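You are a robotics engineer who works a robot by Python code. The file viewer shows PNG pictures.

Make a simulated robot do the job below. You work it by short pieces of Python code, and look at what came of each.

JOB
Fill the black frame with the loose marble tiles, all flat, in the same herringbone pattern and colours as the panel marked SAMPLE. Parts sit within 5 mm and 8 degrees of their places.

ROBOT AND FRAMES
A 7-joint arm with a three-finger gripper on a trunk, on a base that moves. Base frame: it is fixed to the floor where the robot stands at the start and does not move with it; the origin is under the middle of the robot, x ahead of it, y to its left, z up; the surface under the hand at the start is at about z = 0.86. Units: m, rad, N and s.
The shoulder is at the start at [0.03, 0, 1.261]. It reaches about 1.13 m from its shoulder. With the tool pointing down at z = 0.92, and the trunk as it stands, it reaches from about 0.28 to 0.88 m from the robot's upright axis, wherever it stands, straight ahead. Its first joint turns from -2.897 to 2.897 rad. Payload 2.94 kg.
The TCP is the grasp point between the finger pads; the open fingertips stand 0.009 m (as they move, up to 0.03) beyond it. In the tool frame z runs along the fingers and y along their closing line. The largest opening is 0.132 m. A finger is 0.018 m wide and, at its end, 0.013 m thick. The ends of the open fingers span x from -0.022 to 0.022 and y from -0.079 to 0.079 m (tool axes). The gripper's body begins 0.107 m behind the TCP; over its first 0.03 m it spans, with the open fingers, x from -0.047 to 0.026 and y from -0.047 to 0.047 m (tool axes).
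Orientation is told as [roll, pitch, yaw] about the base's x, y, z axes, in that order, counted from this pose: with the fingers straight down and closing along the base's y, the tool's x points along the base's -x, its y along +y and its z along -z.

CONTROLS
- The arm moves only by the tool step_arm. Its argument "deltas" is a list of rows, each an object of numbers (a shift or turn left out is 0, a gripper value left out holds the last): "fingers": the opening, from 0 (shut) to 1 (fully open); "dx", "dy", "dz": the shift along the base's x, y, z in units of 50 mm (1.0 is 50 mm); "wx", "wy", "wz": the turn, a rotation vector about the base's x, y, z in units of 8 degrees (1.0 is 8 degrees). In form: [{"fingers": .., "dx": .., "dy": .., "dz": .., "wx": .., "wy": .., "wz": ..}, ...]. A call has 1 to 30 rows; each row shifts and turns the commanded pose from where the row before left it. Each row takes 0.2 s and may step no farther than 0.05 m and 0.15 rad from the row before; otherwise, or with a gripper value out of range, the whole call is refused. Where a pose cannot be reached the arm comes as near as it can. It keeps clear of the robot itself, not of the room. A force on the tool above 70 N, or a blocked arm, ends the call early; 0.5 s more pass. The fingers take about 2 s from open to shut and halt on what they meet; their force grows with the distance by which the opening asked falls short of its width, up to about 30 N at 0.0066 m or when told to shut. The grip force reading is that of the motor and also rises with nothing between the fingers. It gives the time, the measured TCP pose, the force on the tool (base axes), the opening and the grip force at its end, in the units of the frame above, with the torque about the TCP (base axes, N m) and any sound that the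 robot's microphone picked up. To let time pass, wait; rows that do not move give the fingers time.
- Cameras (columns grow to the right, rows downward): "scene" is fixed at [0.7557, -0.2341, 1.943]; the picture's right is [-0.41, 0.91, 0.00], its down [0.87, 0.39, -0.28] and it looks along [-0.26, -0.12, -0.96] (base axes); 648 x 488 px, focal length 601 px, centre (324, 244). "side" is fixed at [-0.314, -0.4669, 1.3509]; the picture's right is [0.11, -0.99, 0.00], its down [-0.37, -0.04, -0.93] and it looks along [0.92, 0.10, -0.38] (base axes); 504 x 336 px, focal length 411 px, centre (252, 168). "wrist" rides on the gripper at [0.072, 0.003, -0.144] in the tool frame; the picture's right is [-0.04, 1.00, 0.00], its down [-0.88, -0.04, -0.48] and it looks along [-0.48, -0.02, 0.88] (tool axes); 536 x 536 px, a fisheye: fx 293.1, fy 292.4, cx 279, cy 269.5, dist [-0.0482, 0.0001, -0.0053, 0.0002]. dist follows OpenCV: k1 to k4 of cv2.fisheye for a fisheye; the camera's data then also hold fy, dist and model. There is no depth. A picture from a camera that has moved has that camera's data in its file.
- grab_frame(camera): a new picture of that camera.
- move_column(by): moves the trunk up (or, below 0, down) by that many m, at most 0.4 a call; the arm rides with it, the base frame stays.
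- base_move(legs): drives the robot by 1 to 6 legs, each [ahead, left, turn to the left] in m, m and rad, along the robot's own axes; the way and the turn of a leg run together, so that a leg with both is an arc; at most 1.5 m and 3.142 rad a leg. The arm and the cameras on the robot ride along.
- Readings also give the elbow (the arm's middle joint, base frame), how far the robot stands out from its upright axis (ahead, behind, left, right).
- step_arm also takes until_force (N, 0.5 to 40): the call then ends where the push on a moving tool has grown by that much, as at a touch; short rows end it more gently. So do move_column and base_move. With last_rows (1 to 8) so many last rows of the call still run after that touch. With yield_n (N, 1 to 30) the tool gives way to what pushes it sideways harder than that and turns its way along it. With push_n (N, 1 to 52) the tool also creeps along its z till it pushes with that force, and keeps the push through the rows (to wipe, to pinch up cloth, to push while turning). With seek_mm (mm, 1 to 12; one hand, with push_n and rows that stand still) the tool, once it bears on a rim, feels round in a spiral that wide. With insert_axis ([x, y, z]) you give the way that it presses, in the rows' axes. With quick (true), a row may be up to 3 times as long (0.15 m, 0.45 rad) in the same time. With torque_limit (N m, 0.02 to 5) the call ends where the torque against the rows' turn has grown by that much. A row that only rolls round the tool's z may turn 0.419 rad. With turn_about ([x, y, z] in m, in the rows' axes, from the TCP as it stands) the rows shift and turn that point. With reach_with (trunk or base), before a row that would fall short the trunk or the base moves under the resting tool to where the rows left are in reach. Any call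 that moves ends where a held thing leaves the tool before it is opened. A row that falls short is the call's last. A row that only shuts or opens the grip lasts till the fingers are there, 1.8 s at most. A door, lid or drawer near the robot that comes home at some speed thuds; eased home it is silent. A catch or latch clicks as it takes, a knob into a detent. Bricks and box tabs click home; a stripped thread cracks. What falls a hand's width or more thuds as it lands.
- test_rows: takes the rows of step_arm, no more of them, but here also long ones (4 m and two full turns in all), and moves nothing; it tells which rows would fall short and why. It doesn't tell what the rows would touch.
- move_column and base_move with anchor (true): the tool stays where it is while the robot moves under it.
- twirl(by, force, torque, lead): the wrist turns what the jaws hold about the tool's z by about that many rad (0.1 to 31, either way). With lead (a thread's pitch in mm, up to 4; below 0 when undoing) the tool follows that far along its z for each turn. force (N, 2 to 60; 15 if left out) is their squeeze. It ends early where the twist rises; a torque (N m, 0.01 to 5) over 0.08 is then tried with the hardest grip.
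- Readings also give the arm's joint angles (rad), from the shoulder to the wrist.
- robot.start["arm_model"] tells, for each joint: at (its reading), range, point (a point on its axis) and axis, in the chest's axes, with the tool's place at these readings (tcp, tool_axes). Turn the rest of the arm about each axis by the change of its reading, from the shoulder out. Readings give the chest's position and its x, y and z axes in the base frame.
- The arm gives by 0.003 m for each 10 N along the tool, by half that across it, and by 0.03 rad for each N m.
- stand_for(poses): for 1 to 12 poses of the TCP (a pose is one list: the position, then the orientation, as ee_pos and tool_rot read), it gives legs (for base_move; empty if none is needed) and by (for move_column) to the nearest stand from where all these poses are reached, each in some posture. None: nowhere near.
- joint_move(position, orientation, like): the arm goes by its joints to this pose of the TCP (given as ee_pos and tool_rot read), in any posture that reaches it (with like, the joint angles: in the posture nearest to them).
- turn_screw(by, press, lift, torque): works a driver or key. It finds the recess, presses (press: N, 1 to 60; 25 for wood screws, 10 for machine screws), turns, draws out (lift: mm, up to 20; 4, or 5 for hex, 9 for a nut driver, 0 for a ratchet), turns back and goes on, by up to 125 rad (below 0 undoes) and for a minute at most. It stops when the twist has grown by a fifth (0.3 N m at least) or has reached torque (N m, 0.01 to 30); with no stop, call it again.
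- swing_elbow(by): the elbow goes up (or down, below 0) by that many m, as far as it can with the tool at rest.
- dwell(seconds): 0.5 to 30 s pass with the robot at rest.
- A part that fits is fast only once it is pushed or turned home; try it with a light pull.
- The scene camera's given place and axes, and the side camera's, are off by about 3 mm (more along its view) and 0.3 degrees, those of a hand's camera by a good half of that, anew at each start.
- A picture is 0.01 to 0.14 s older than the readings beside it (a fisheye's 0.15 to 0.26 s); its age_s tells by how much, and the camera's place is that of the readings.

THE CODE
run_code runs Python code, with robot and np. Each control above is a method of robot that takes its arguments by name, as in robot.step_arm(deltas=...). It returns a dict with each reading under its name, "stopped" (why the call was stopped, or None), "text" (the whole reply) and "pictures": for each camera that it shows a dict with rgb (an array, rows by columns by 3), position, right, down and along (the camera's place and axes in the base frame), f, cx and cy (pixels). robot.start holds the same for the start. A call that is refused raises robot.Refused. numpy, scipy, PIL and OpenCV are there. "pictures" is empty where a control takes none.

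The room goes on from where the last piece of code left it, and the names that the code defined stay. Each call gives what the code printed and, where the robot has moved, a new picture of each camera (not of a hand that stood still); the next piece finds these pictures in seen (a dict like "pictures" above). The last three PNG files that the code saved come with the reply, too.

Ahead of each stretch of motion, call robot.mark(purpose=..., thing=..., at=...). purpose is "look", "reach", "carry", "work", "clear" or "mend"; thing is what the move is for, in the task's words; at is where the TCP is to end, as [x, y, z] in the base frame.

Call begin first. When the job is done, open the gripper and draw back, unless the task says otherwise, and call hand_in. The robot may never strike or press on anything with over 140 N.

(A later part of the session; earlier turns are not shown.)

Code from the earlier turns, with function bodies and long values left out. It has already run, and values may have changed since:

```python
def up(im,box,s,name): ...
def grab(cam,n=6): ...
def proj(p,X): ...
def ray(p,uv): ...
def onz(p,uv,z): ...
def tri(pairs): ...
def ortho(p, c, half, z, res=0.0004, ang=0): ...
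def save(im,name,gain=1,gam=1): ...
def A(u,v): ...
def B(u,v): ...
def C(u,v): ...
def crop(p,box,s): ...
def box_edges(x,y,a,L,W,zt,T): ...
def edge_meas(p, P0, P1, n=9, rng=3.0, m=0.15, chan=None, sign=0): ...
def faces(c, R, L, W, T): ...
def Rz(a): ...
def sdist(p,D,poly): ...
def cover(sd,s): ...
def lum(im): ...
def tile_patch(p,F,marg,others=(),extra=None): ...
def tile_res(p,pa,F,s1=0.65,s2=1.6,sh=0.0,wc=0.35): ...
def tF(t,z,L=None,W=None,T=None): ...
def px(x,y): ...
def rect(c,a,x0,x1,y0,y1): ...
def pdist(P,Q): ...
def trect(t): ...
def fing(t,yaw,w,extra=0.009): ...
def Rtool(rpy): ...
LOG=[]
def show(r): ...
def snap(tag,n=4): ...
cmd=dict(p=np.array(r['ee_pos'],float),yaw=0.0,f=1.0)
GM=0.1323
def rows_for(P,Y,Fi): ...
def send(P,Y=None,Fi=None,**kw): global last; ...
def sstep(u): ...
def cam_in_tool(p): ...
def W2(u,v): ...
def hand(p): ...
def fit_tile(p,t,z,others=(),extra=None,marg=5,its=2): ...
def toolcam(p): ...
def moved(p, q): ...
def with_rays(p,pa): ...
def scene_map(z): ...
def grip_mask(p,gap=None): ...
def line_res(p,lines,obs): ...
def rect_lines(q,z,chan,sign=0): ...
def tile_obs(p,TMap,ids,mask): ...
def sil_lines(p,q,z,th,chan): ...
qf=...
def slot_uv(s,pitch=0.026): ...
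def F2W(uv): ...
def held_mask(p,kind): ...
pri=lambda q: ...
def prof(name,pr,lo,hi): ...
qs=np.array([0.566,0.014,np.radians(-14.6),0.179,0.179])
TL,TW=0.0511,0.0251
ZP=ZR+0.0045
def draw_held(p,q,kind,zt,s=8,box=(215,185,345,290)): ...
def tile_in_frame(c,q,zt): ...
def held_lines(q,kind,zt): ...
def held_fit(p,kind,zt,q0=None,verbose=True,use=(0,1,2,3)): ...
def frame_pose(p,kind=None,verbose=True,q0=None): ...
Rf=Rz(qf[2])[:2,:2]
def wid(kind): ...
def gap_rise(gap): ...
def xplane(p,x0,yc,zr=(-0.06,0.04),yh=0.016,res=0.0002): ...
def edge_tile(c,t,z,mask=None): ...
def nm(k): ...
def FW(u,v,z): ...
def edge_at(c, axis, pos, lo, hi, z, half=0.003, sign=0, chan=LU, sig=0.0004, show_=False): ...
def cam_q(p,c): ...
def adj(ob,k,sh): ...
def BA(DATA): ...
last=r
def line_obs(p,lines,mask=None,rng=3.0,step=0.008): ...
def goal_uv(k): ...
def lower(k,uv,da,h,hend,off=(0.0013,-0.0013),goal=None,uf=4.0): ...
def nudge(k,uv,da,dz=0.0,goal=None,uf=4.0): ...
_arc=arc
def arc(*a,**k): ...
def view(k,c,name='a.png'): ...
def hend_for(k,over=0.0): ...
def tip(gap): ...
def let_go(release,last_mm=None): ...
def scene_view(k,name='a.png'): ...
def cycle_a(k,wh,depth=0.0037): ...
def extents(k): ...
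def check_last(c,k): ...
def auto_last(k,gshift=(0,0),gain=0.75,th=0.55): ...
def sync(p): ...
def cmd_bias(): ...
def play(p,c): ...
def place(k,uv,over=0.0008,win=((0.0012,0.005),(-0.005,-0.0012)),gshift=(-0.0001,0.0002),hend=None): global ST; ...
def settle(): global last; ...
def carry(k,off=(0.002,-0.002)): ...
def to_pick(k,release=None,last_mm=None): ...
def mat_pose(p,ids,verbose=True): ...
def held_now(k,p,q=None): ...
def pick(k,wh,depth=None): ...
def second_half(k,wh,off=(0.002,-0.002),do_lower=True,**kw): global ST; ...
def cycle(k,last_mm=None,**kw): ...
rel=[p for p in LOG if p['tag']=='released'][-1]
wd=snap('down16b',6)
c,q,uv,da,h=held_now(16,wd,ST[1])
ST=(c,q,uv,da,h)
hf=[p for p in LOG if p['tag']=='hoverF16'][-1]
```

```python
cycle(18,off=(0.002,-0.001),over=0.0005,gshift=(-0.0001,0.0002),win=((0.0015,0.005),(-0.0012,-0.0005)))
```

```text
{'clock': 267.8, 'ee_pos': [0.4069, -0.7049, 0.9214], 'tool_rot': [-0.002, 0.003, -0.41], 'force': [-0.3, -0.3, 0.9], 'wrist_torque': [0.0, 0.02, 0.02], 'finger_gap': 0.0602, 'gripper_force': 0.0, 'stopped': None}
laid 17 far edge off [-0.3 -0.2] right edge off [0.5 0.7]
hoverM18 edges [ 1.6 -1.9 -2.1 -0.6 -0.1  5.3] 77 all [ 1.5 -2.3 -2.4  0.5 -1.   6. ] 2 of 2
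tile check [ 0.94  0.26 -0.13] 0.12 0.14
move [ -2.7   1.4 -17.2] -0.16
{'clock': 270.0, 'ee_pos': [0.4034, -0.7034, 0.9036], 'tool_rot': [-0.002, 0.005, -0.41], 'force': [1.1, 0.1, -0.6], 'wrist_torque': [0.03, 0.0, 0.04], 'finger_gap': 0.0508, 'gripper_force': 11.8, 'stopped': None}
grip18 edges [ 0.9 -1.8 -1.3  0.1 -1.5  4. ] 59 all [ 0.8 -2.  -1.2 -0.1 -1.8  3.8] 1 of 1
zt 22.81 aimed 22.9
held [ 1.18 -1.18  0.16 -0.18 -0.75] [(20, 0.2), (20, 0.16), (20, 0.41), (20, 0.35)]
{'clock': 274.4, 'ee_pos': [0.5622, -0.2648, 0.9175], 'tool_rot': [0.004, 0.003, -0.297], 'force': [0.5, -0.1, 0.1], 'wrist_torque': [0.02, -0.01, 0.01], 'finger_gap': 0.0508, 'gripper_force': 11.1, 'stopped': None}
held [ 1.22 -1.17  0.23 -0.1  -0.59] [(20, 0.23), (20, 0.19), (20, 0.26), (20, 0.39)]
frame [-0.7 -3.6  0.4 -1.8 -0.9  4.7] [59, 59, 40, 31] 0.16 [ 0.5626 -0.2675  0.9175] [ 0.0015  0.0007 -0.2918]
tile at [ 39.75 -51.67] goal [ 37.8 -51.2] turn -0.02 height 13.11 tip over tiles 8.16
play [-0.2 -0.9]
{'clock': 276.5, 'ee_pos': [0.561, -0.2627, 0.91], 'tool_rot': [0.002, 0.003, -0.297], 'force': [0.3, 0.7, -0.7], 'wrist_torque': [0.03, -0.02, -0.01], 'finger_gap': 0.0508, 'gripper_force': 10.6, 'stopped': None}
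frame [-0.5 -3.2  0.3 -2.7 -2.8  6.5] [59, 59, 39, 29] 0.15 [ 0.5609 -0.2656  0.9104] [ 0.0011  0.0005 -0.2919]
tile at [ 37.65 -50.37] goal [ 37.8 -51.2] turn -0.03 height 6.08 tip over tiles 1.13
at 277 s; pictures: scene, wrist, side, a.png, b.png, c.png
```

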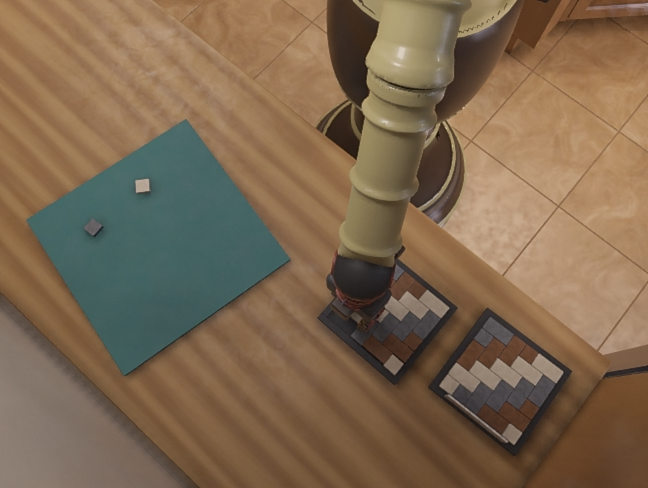

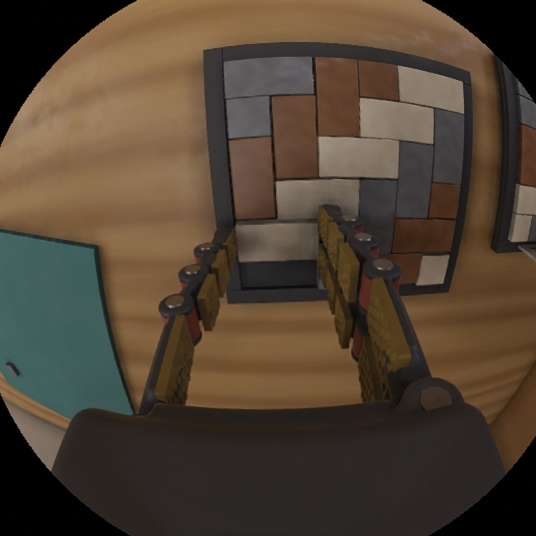

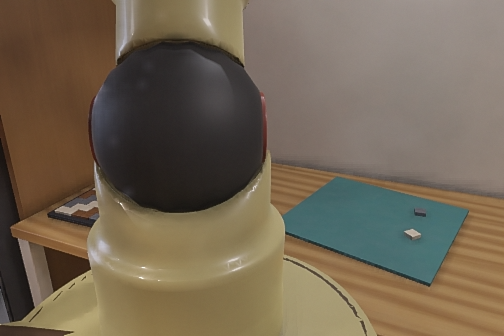

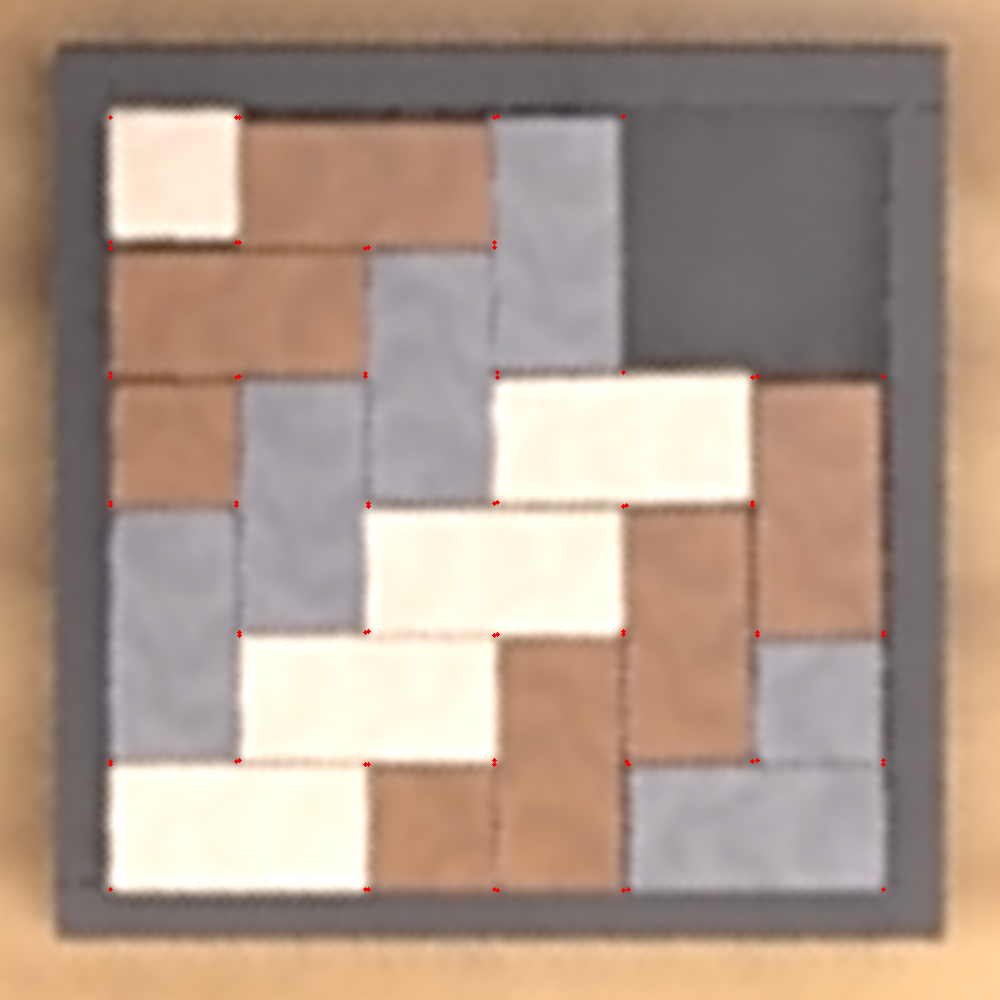

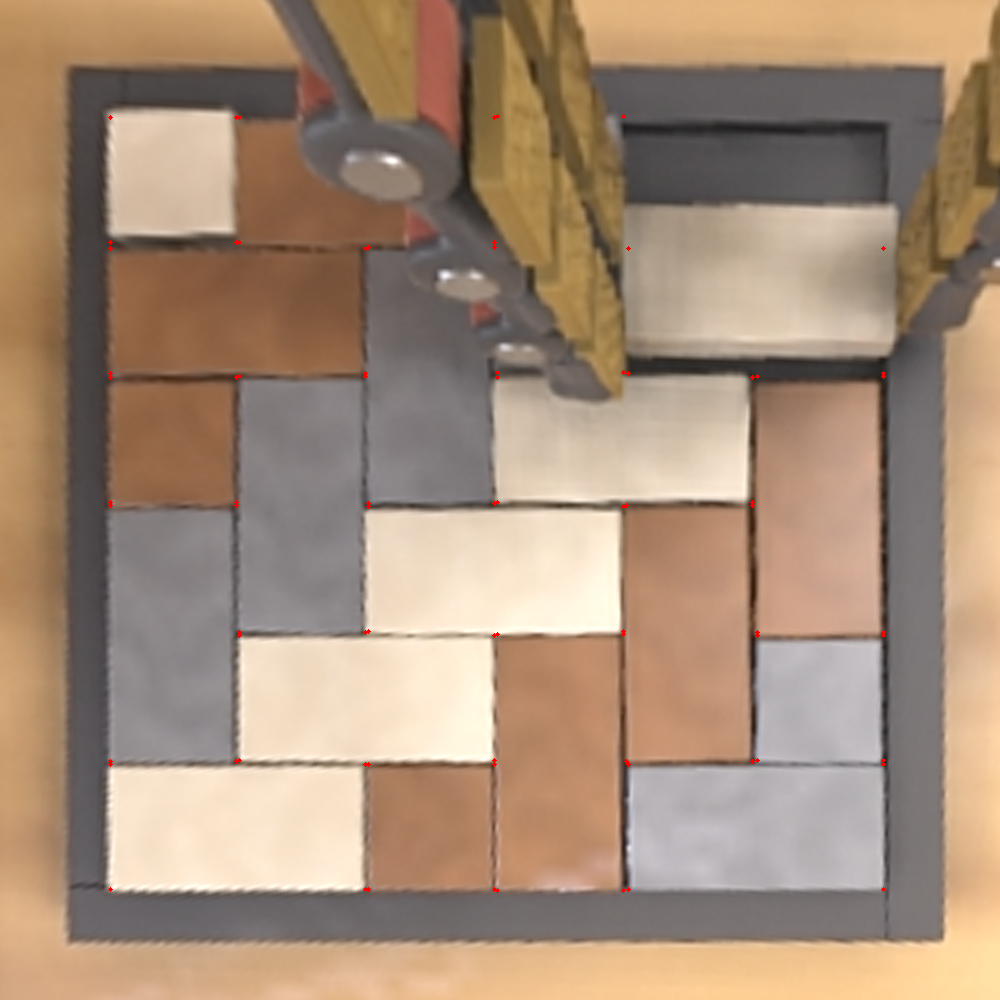

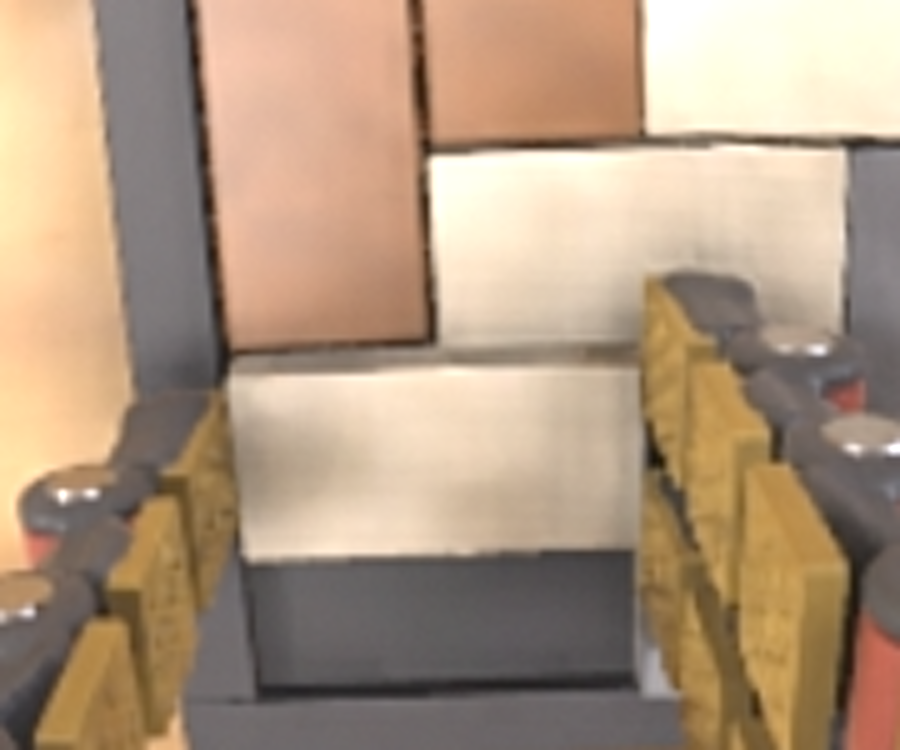

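```python
cycle(19,last_mm=(0.1,-0.2,-0.7),off=(0.001,-0.002),over=0.0005,gshift=(0.0002,0.0001),win=((0.0008,0.0014),(-0.005,-0.0015)))
```

```text
{'clock': 282.0, 'ee_pos': [0.6167, -0.7651, 0.9231], 'tool_rot': [0.004, 0.006, -0.229], 'force': [-0.8, 0.3, -0.1], 'wrist_torque': [0.0, -0.03, -0.01], 'finger_gap': 0.0336, 'gripper_force': 0.0, 'stopped': None}
laid 18 far edge off [-0.4 -0.6] right edge off [0.3 0.2]
hoverM19 edges [-0.1 -1.4 -1.2  0.2 -0.9  4.4] 60 all [-0.4 -1.6 -1.5  0.7 -3.1  5.6] 1 of 2
tile check [ 0.77 -0.01  1.35] 0.09 0.25
move [  0.   -2.4 -18.7] 0.67
{'clock': 284.5, 'ee_pos': [0.6175, -0.7688, 0.9049], 'tool_rot': [0.0, 0.007, -0.212], 'force': [-0.4, 0.4, 0.2], 'wrist_torque': [0.0, -0.01, -0.01], 'finger_gap': 0.0252, 'gripper_force': 11.6, 'stopped': None}
grip19 edges [ 1.2 -0.5 -0.9 -0.5 -1.6  4.2] 52 all [ 0.7 -0.5 -1.1 -0.8 -5.1  6.2] 1 of 1
zt 22.81 aimed 22.6
held [ 2.74 -1.04  1.52 -0.22 -0.2 ] [(20, 0.54), (20, 0.23), (16, 0.31), (20, 0.55)]
{'clock': 288.9, 'ee_pos': [0.5936, -0.2608, 0.9173], 'tool_rot': [0.0, 0.006, -0.291], 'force': [0.2, -0.5, 0.3], 'wrist_torque': [-0.02, 0.02, -0.02], 'finger_gap': 0.0252, 'gripper_force': 11.4, 'stopped': None}
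held [ 2.85 -1.19  1.2  -0.42  0.19] [(20, 0.48), (20, 0.16), (18, 0.45), (18, 0.6)]
frame [ 0.6 -2.9  1.4 -0.2 -0.5  5.5] [55, 47, 58, 19] 0.16 [ 0.5919 -0.2628  0.918 ] [-0.001   0.0037 -0.2868]
tile at [ 64.75 -38.8 ] goal [ 64.  -37.9] turn 0.17 height 13.8 tip over tiles 9.02
play [ 0.3 -1.3]
{'clock': 291.1, 'ee_pos': [0.5919, -0.2591, 0.9085], 'tool_rot': [0.004, 0.001, -0.299], 'force': [-0.4, -0.7, -0.1], 'wrist_torque': [0.01, 0.02, -0.02], 'finger_gap': 0.0252, 'gripper_force': 11.7, 'stopped': None}
frame [ 1.4 -3.6 -0.7 -2.3 -0.9  5.7] [53, 44, 59, 27] 0.18 [ 0.5914 -0.2605  0.9093] [ 0.0034  0.001  -0.295 ]
tile at [ 63.61 -36.57] goal [ 64.  -37.9] turn -0.3 height 5.01 tip over tiles 0.25
at 291 s; pictures: scene, wrist, side, a.png, b.png, c.png
```

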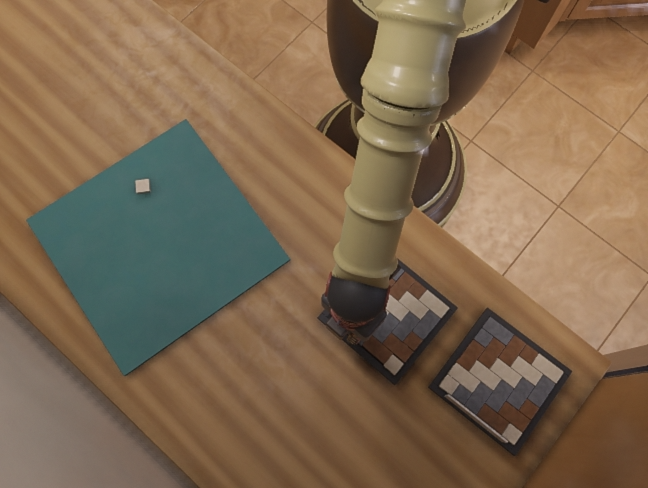

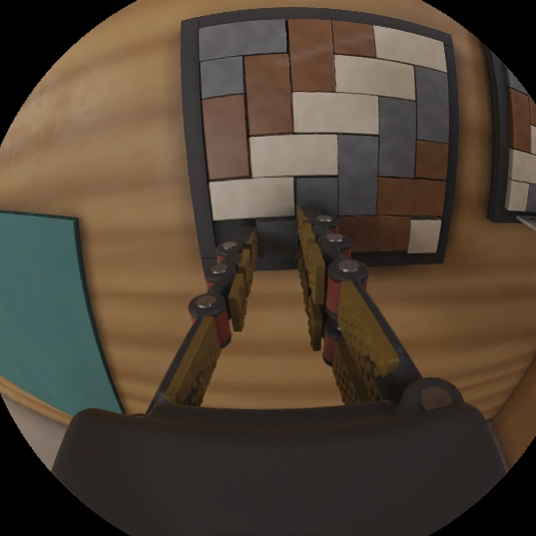

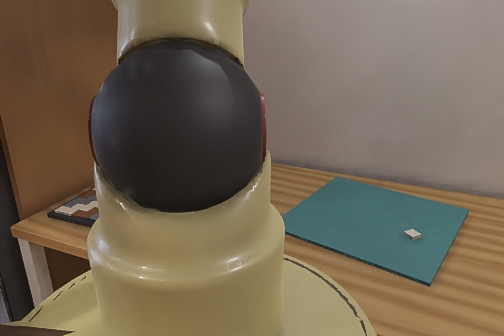

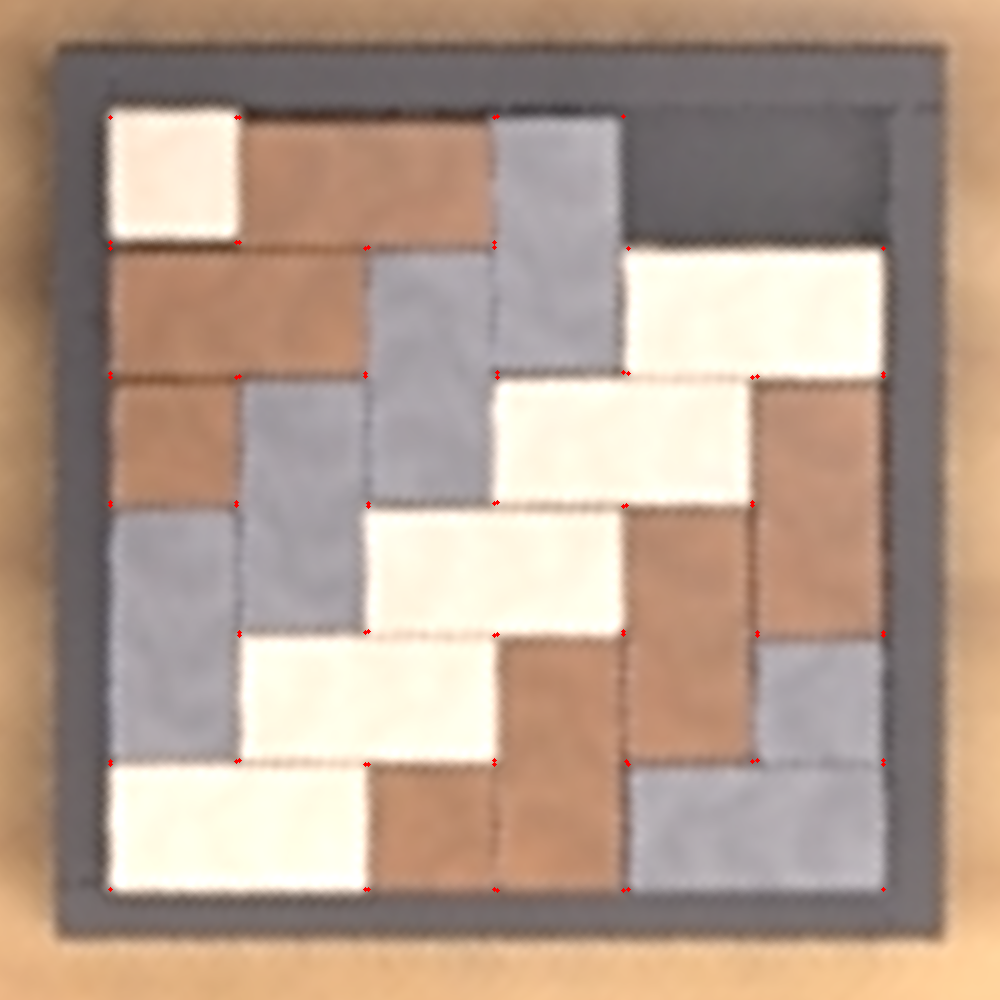

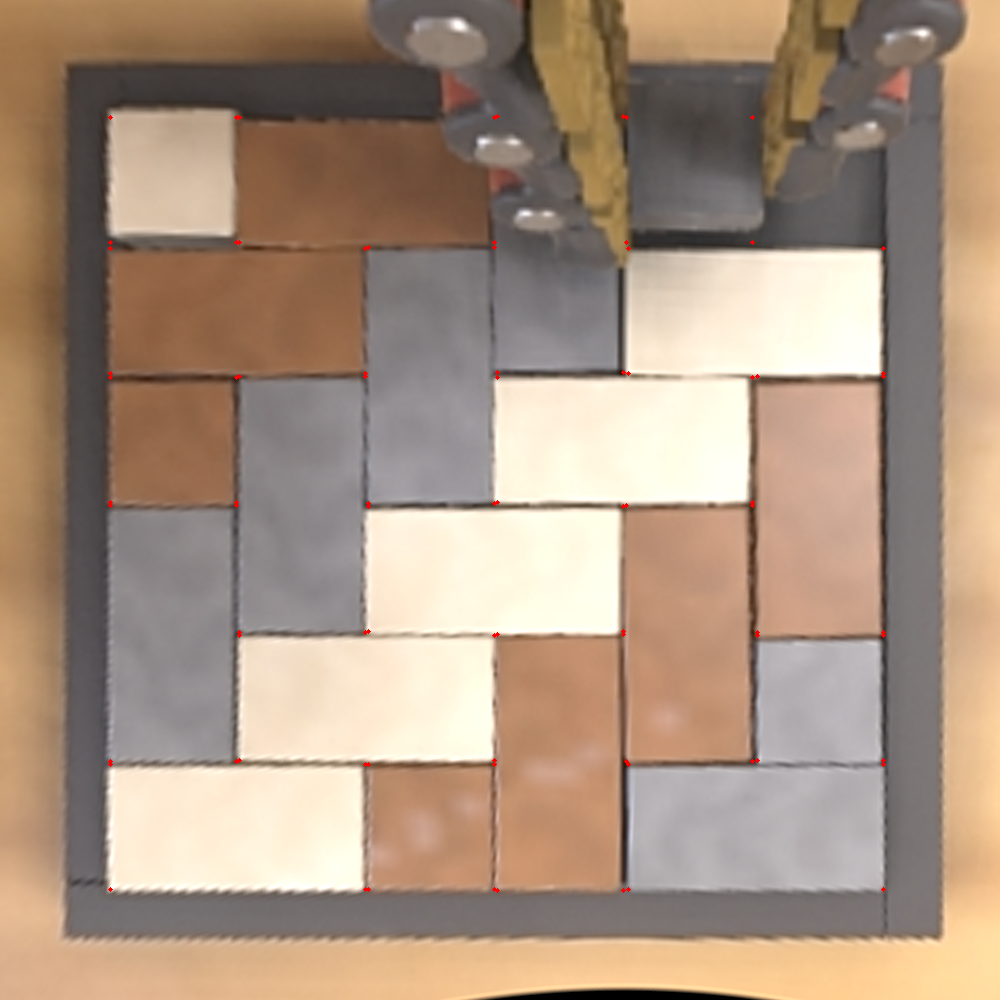

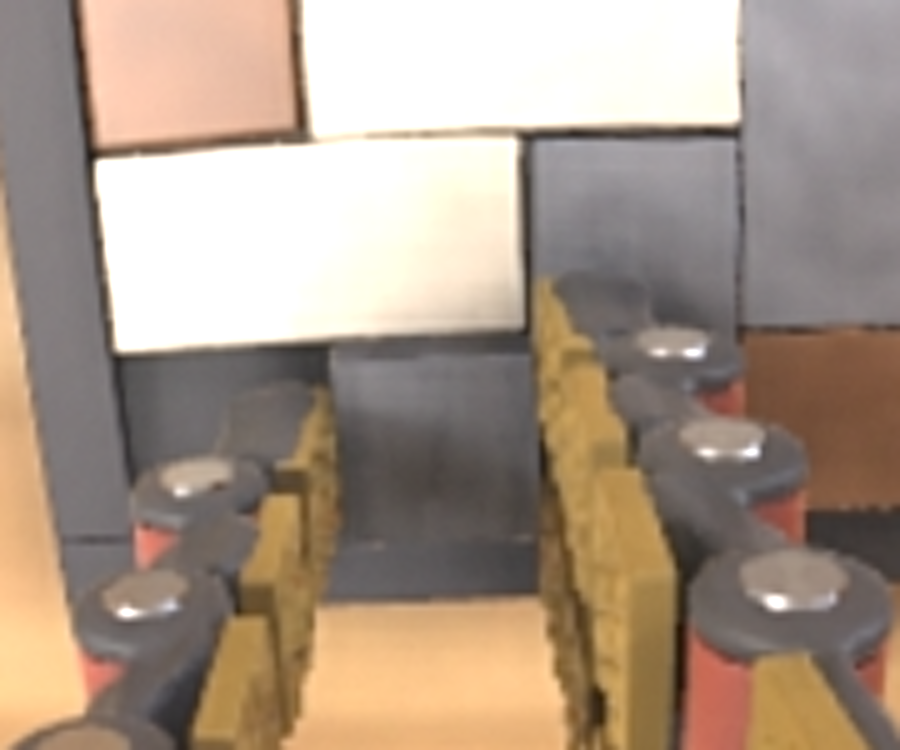

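```python
cycle(20,last_mm=(0.4,-0.8,0.1),off=(0.001,-0.0012),over=0.0005,gshift=(0.0001,-0.0001),win=((0.0006,0.0012),(-0.0013,-0.0006)))
```

```text
{'clock': 296.1, 'ee_pos': [0.5081, -0.7222, 0.9232], 'tool_rot': [0.0, 0.0, -1.007], 'force': [-0.3, 0.1, -0.3], 'wrist_torque': [-0.01, -0.01, -0.02], 'finger_gap': 0.0341, 'gripper_force': 0.1, 'stopped': None}
laid 19 far edge off [0.8 0.8] right edge off [-0.8 -0.7]
hoverM20 edges [-0.5 -3.1 -0.6 -0.5 -0.8  4.5] 65 all [-0.4 -3.4 -0.6  1.3  0.2  3.9] 1 of 1
tile check [0.22 0.21 0.74] 0.17 0.13
move [ -1.9  -0.1 -18.8] 0.06
{'clock': 299.3, 'ee_pos': [0.5061, -0.7238, 0.9046], 'tool_rot': [-0.001, 0.006, -1.009], 'force': [0.2, 0.5, -0.1], 'wrist_torque': [0.03, -0.02, 0.0], 'finger_gap': 0.0252, 'gripper_force': 11.7, 'stopped': None}
grip20 edges [-0.8 -1.8 -0.9 -0.2 -1.   4.2] 58 all [-0.8 -1.8 -0.9 -0.2 -1.   4.2] 0 of 0
zt 23.48 aimed 22.6
held [ 1.77 -1.1   0.96 -0.11 -0.31] [(20, 0.15), (20, 0.11), (20, 0.32), (19, 0.09)]
{'clock': 303.5, 'ee_pos': [0.5834, -0.2843, 0.9171], 'tool_rot': [0.005, 0.003, -0.296], 'force': [-0.4, -0.1, 0.1], 'wrist_torque': [0.01, 0.01, 0.0], 'finger_gap': 0.0252, 'gripper_force': 11.8, 'stopped': None}
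held [ 1.73 -1.15  0.96  0.11 -0.23] [(20, 0.23), (20, 0.13), (20, 0.52), (18, 0.5)]
frame [ -3.2  -7.3  -3.9  87.  -24.    8.2] [52, 22, 48, 21] 0.67 [ 0.5815 -0.2902  0.9138] [ 0.0925  0.003  -0.2874]
tile at [ 63.85 -65.88] goal [ 64.  -64.1] turn 0.13 height 9.16 tip over tiles 4.84
play [1.1 3.2]
{'clock': 305.6, 'ee_pos': [0.5839, -0.2839, 0.913], 'tool_rot': [0.005, 0.003, -0.296], 'force': [-0.5, 0.3, -1.4], 'wrist_torque': [0.01, -0.01, -0.01], 'finger_gap': 0.0252, 'gripper_force': 11.1, 'stopped': None}
frame [-1.1 -4.9  1.2 -1.2 -0.2  3.5] [49, 37, 48, 28] 0.18 [ 0.5832 -0.2861  0.9135] [ 0.0022  0.0009 -0.29  ]
tile at [ 64.36 -63.46] goal [ 64.  -64.1] turn -0.02 height 8.82 tip over tiles 4.49
at 306 s; pictures: scene, wrist, side, a.png, b.png, c.png
```

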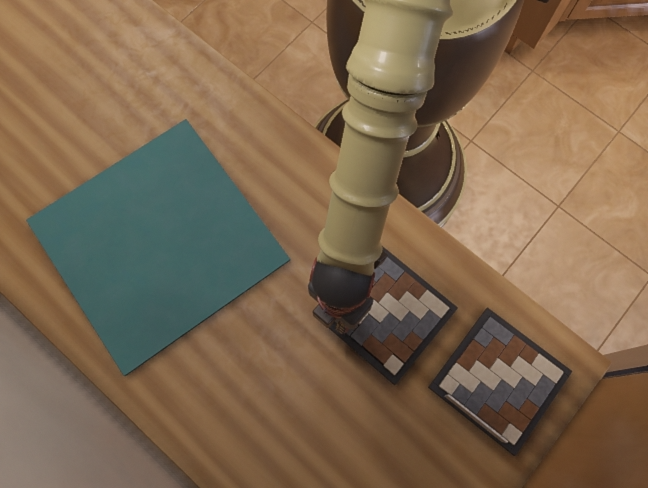

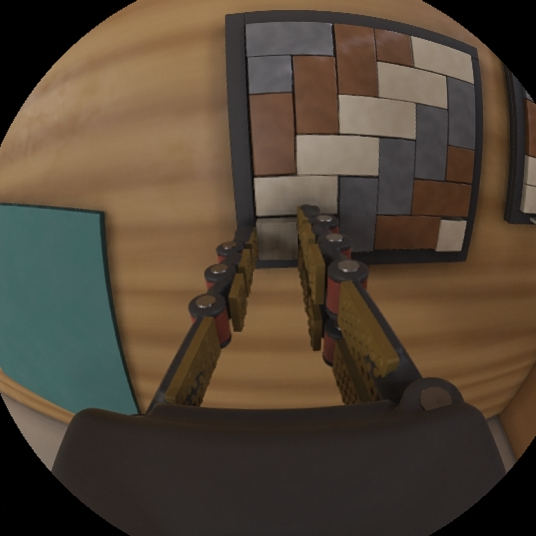

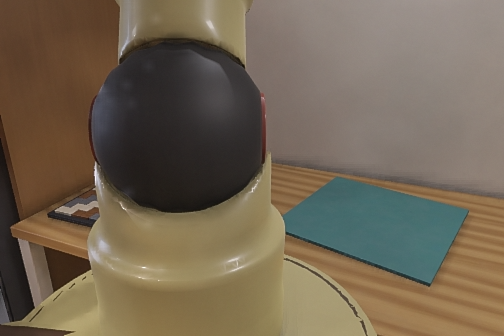

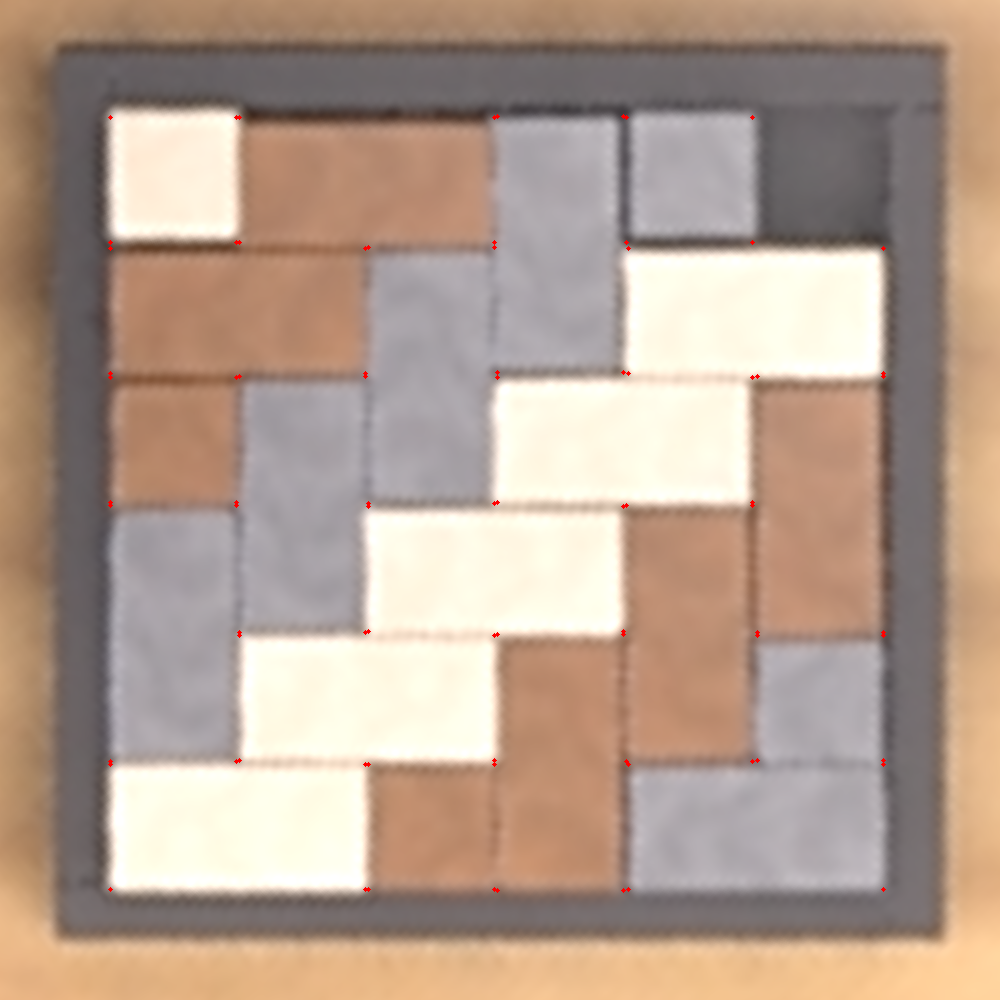

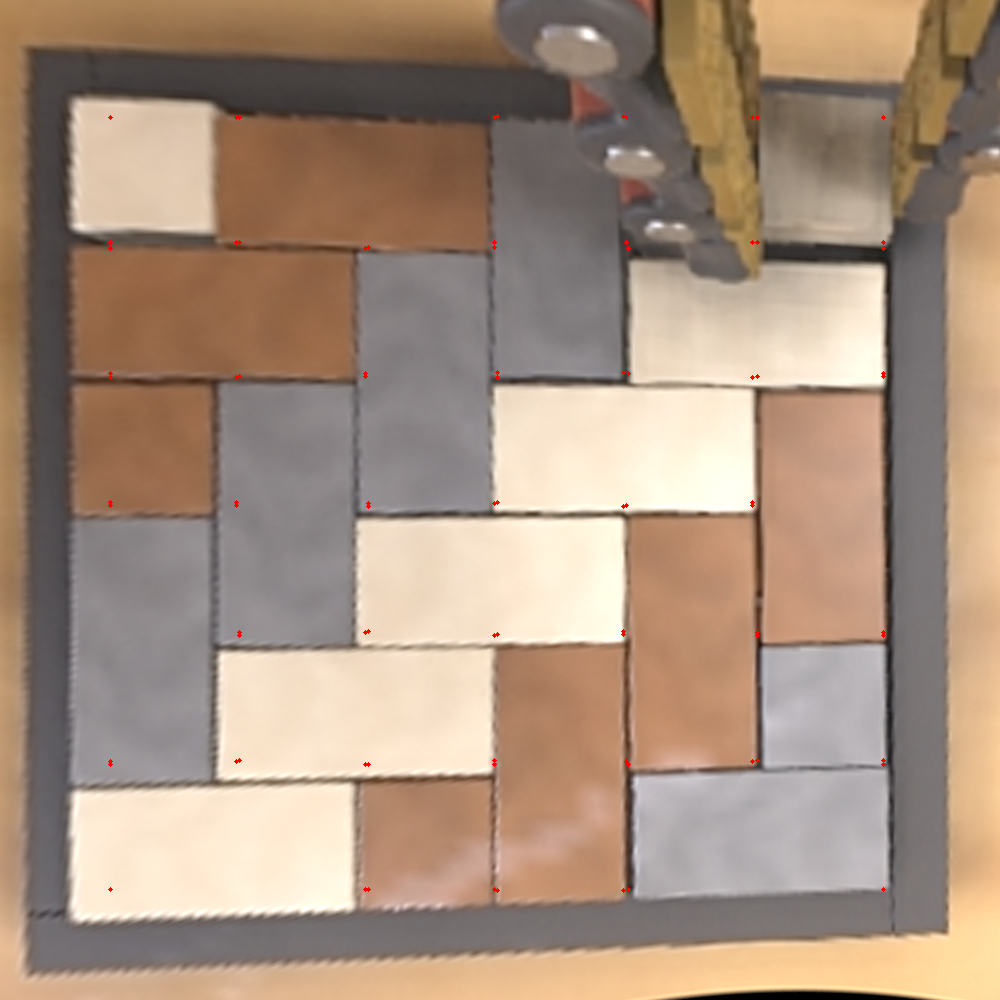

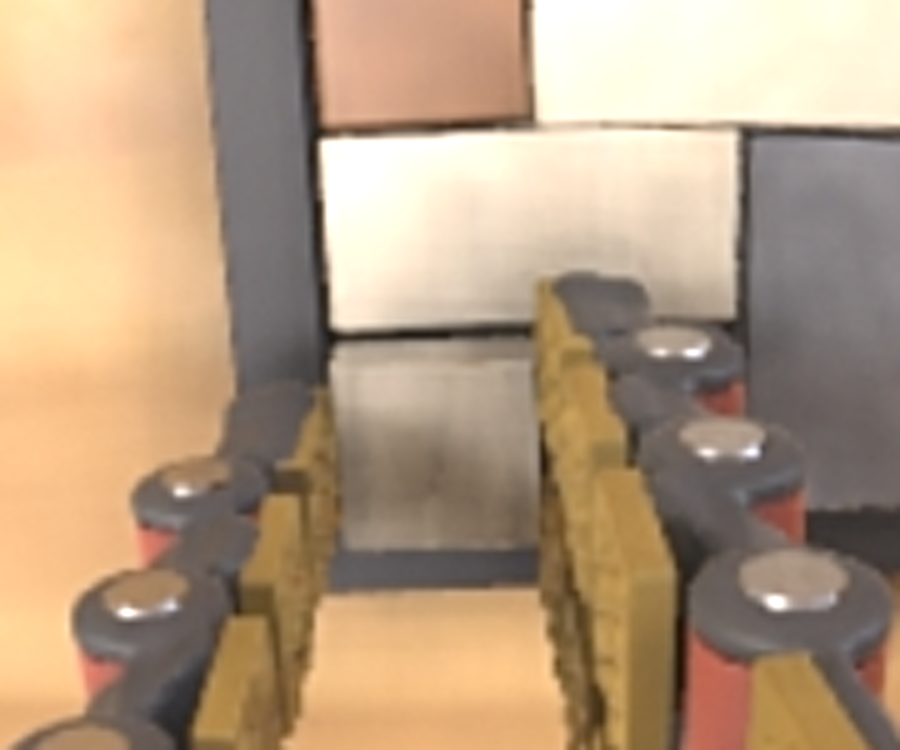

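```python
c,q,uv,da,h=ST
d=Rf@(np.array([0.0641,-0.0643])-uv); c0=cmd['p'].copy(); dz=hend_for(20,0.0005)-h
P=[c0+np.r_[d,0.0],c0+np.r_[d,dz*0.35],c0+np.r_[d,dz*0.75]]+[c0+np.r_[d,dz]]*3
r=send(P,None,until_force=4.0); show(r); settle()
wd=snap('nudge20',6); c,_,uv,da,h=held_now(20,wd,q); ST=(c,q,uv,da,h)
view(20,c,'b.png'); save(crop(wd,(210,170,350,290),7),'c.png',2.0,0.85)
```

```text
{'clock': 307.1, 'ee_pos': [0.5821, -0.284, 0.9082], 'tool_rot': [0.003, 0.003, -0.296], 'force': [-0.4, -0.1, 0.4], 'wrist_torque': [-0.01, 0.03, 0.0], 'finger_gap': 0.0252, 'gripper_force': 11.4, 'stopped': None}
frame [-0.2 -3.9 -0.9 -1.4 -0.4  4.8] [48, 35, 48, 35] 0.18 [ 0.5824 -0.2869  0.9095] [ 0.002   0.0016 -0.2899]
tile at [ 63.79 -64.5 ] goal [ 64.  -64.1] turn -0.01 height 4.81 tip over tiles 0.48
at 308 s; pictures: scene, wrist, side, b.png, c.png
```

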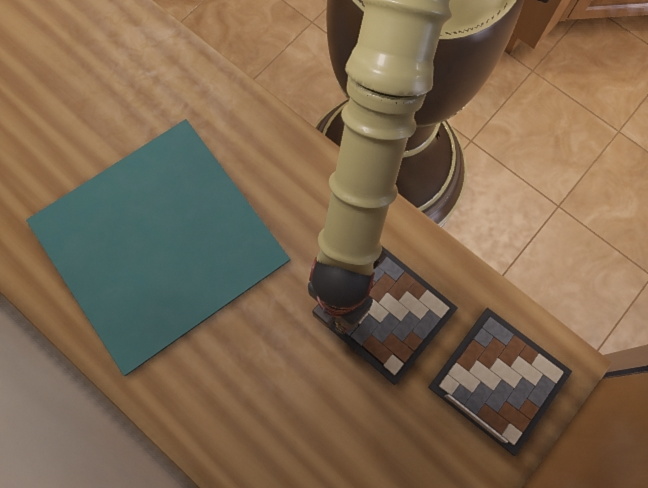

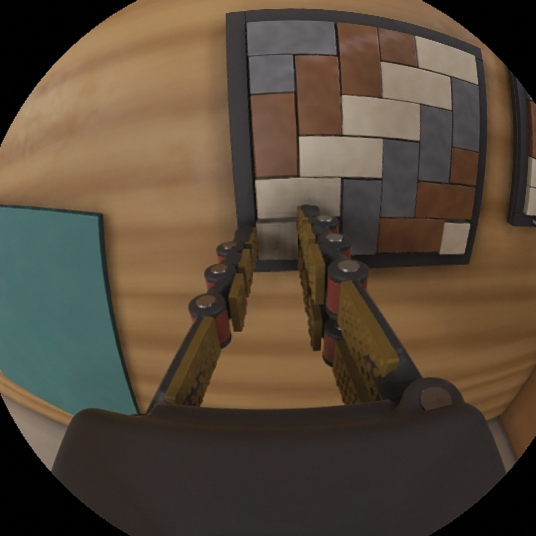

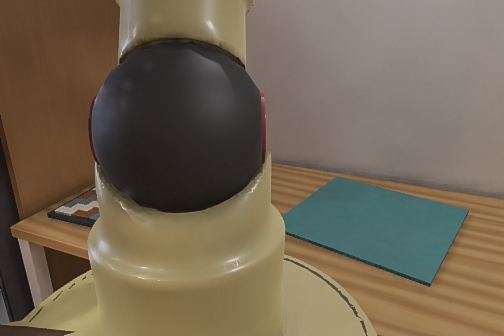

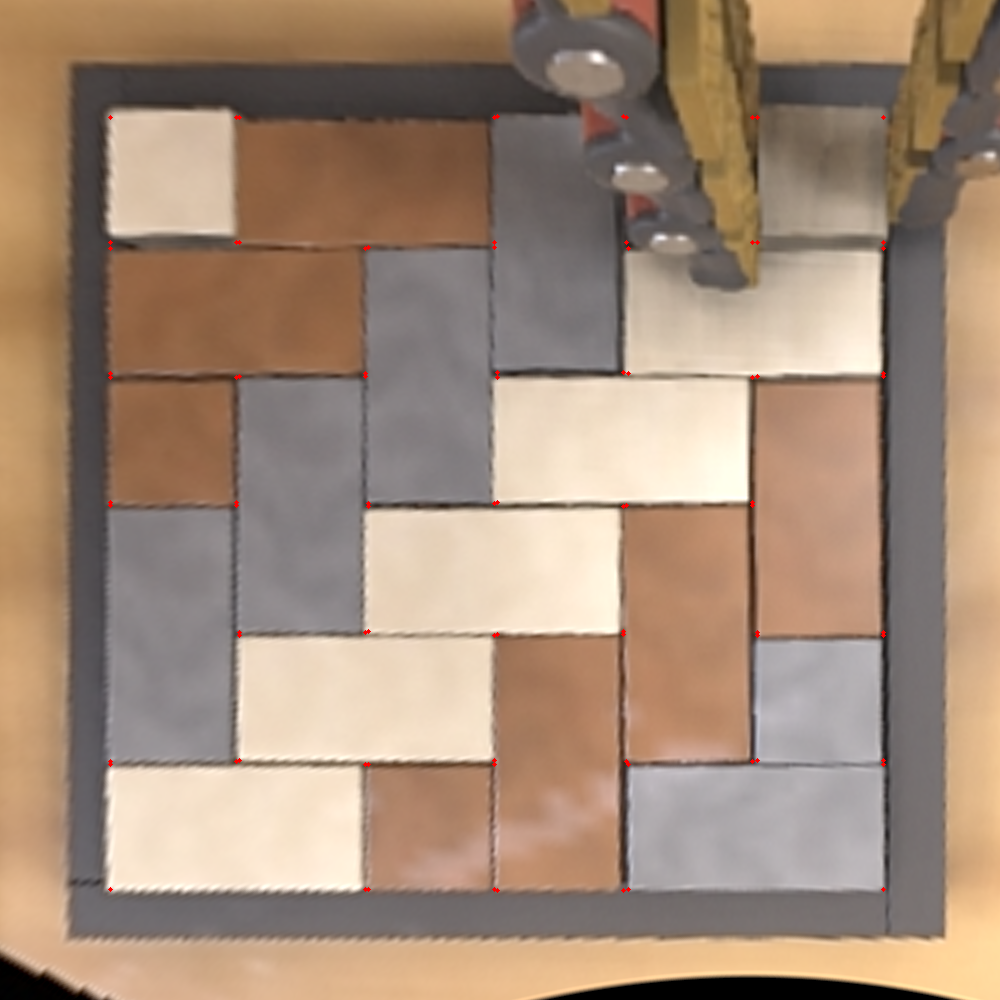

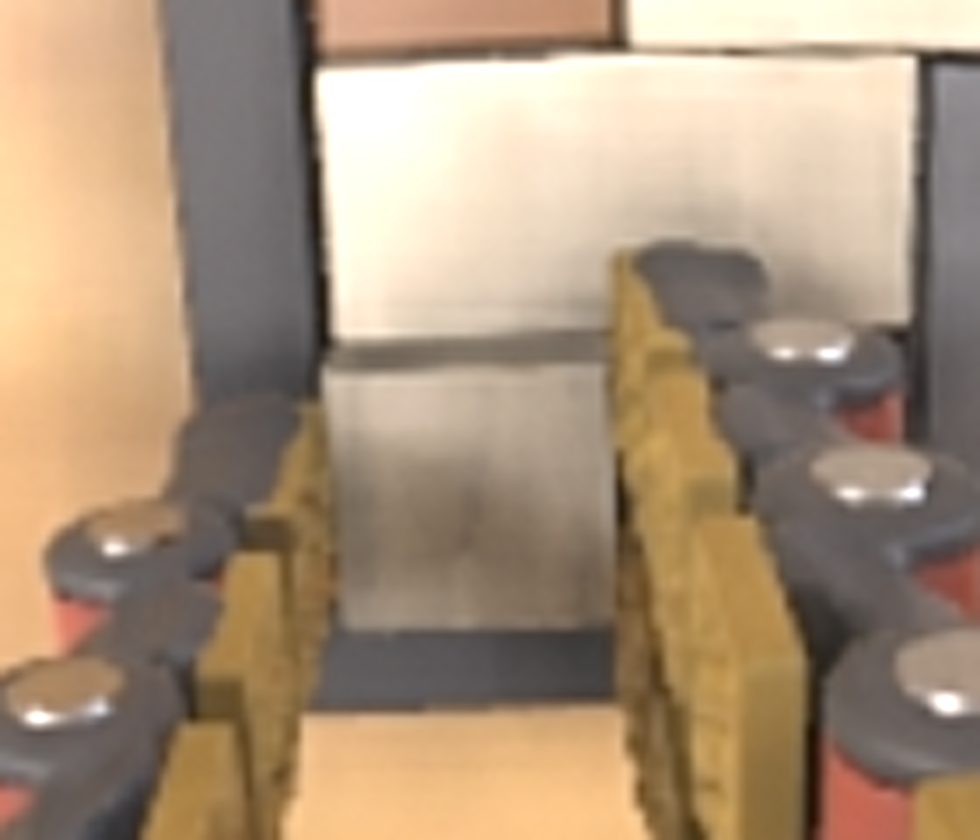

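```python
tg=np.array([0.42,-0.25,1.02])
robot.mark(purpose='clear',thing='finished frame of marble tiles',at=[float(v) for v in tg])
send([cmd['p'].copy()],None,[(TW+0.005)/GM]); rel=snap('released',3)
save(crop(rel,(210,170,350,290),7),'c.png',2.0,0.85)
P,Y,Fi=_arc(tg,cmd['yaw'],gap=GM,h0=0.06,h1=0.0,lift=0.013)
r=send(P,Y,[min(1.0,f) for f in Fi]); show(r); settle()
we=snap('end',10); sc=grab('scene',10)
ce=frame_pose(we)
o1,_=ortho(sc,qf[:2],0.1,ZP,0.0003,ang=qf[2]); o2,_=ortho(sc,qs[:2],0.1,ZP,0.0003,ang=qs[2])
save(np.hstack([o2,o1]),'a.png',1.4,0.85)
view(20,ce,'b.png')
```

```text
{'clock': 310.8, 'ee_pos': [0.4183, -0.2494, 1.0189], 'tool_rot': [0.0, 0.004, -0.294], 'force': [-0.2, -0.7, 0.0], 'wrist_torque': [0.01, 0.0, -0.02], 'finger_gap': 0.131, 'gripper_force': 0.0, 'stopped': None}
frame [-0.3 -3.7  0.6 -0.3 -0.2  4.7] [2, 44, 59, 56] 0.22 [ 0.4176 -0.253   1.0215] [-0.0009  0.0004 -0.2882]
at 311 s; pictures: scene, wrist, side, c.png, a.png, b.png
```

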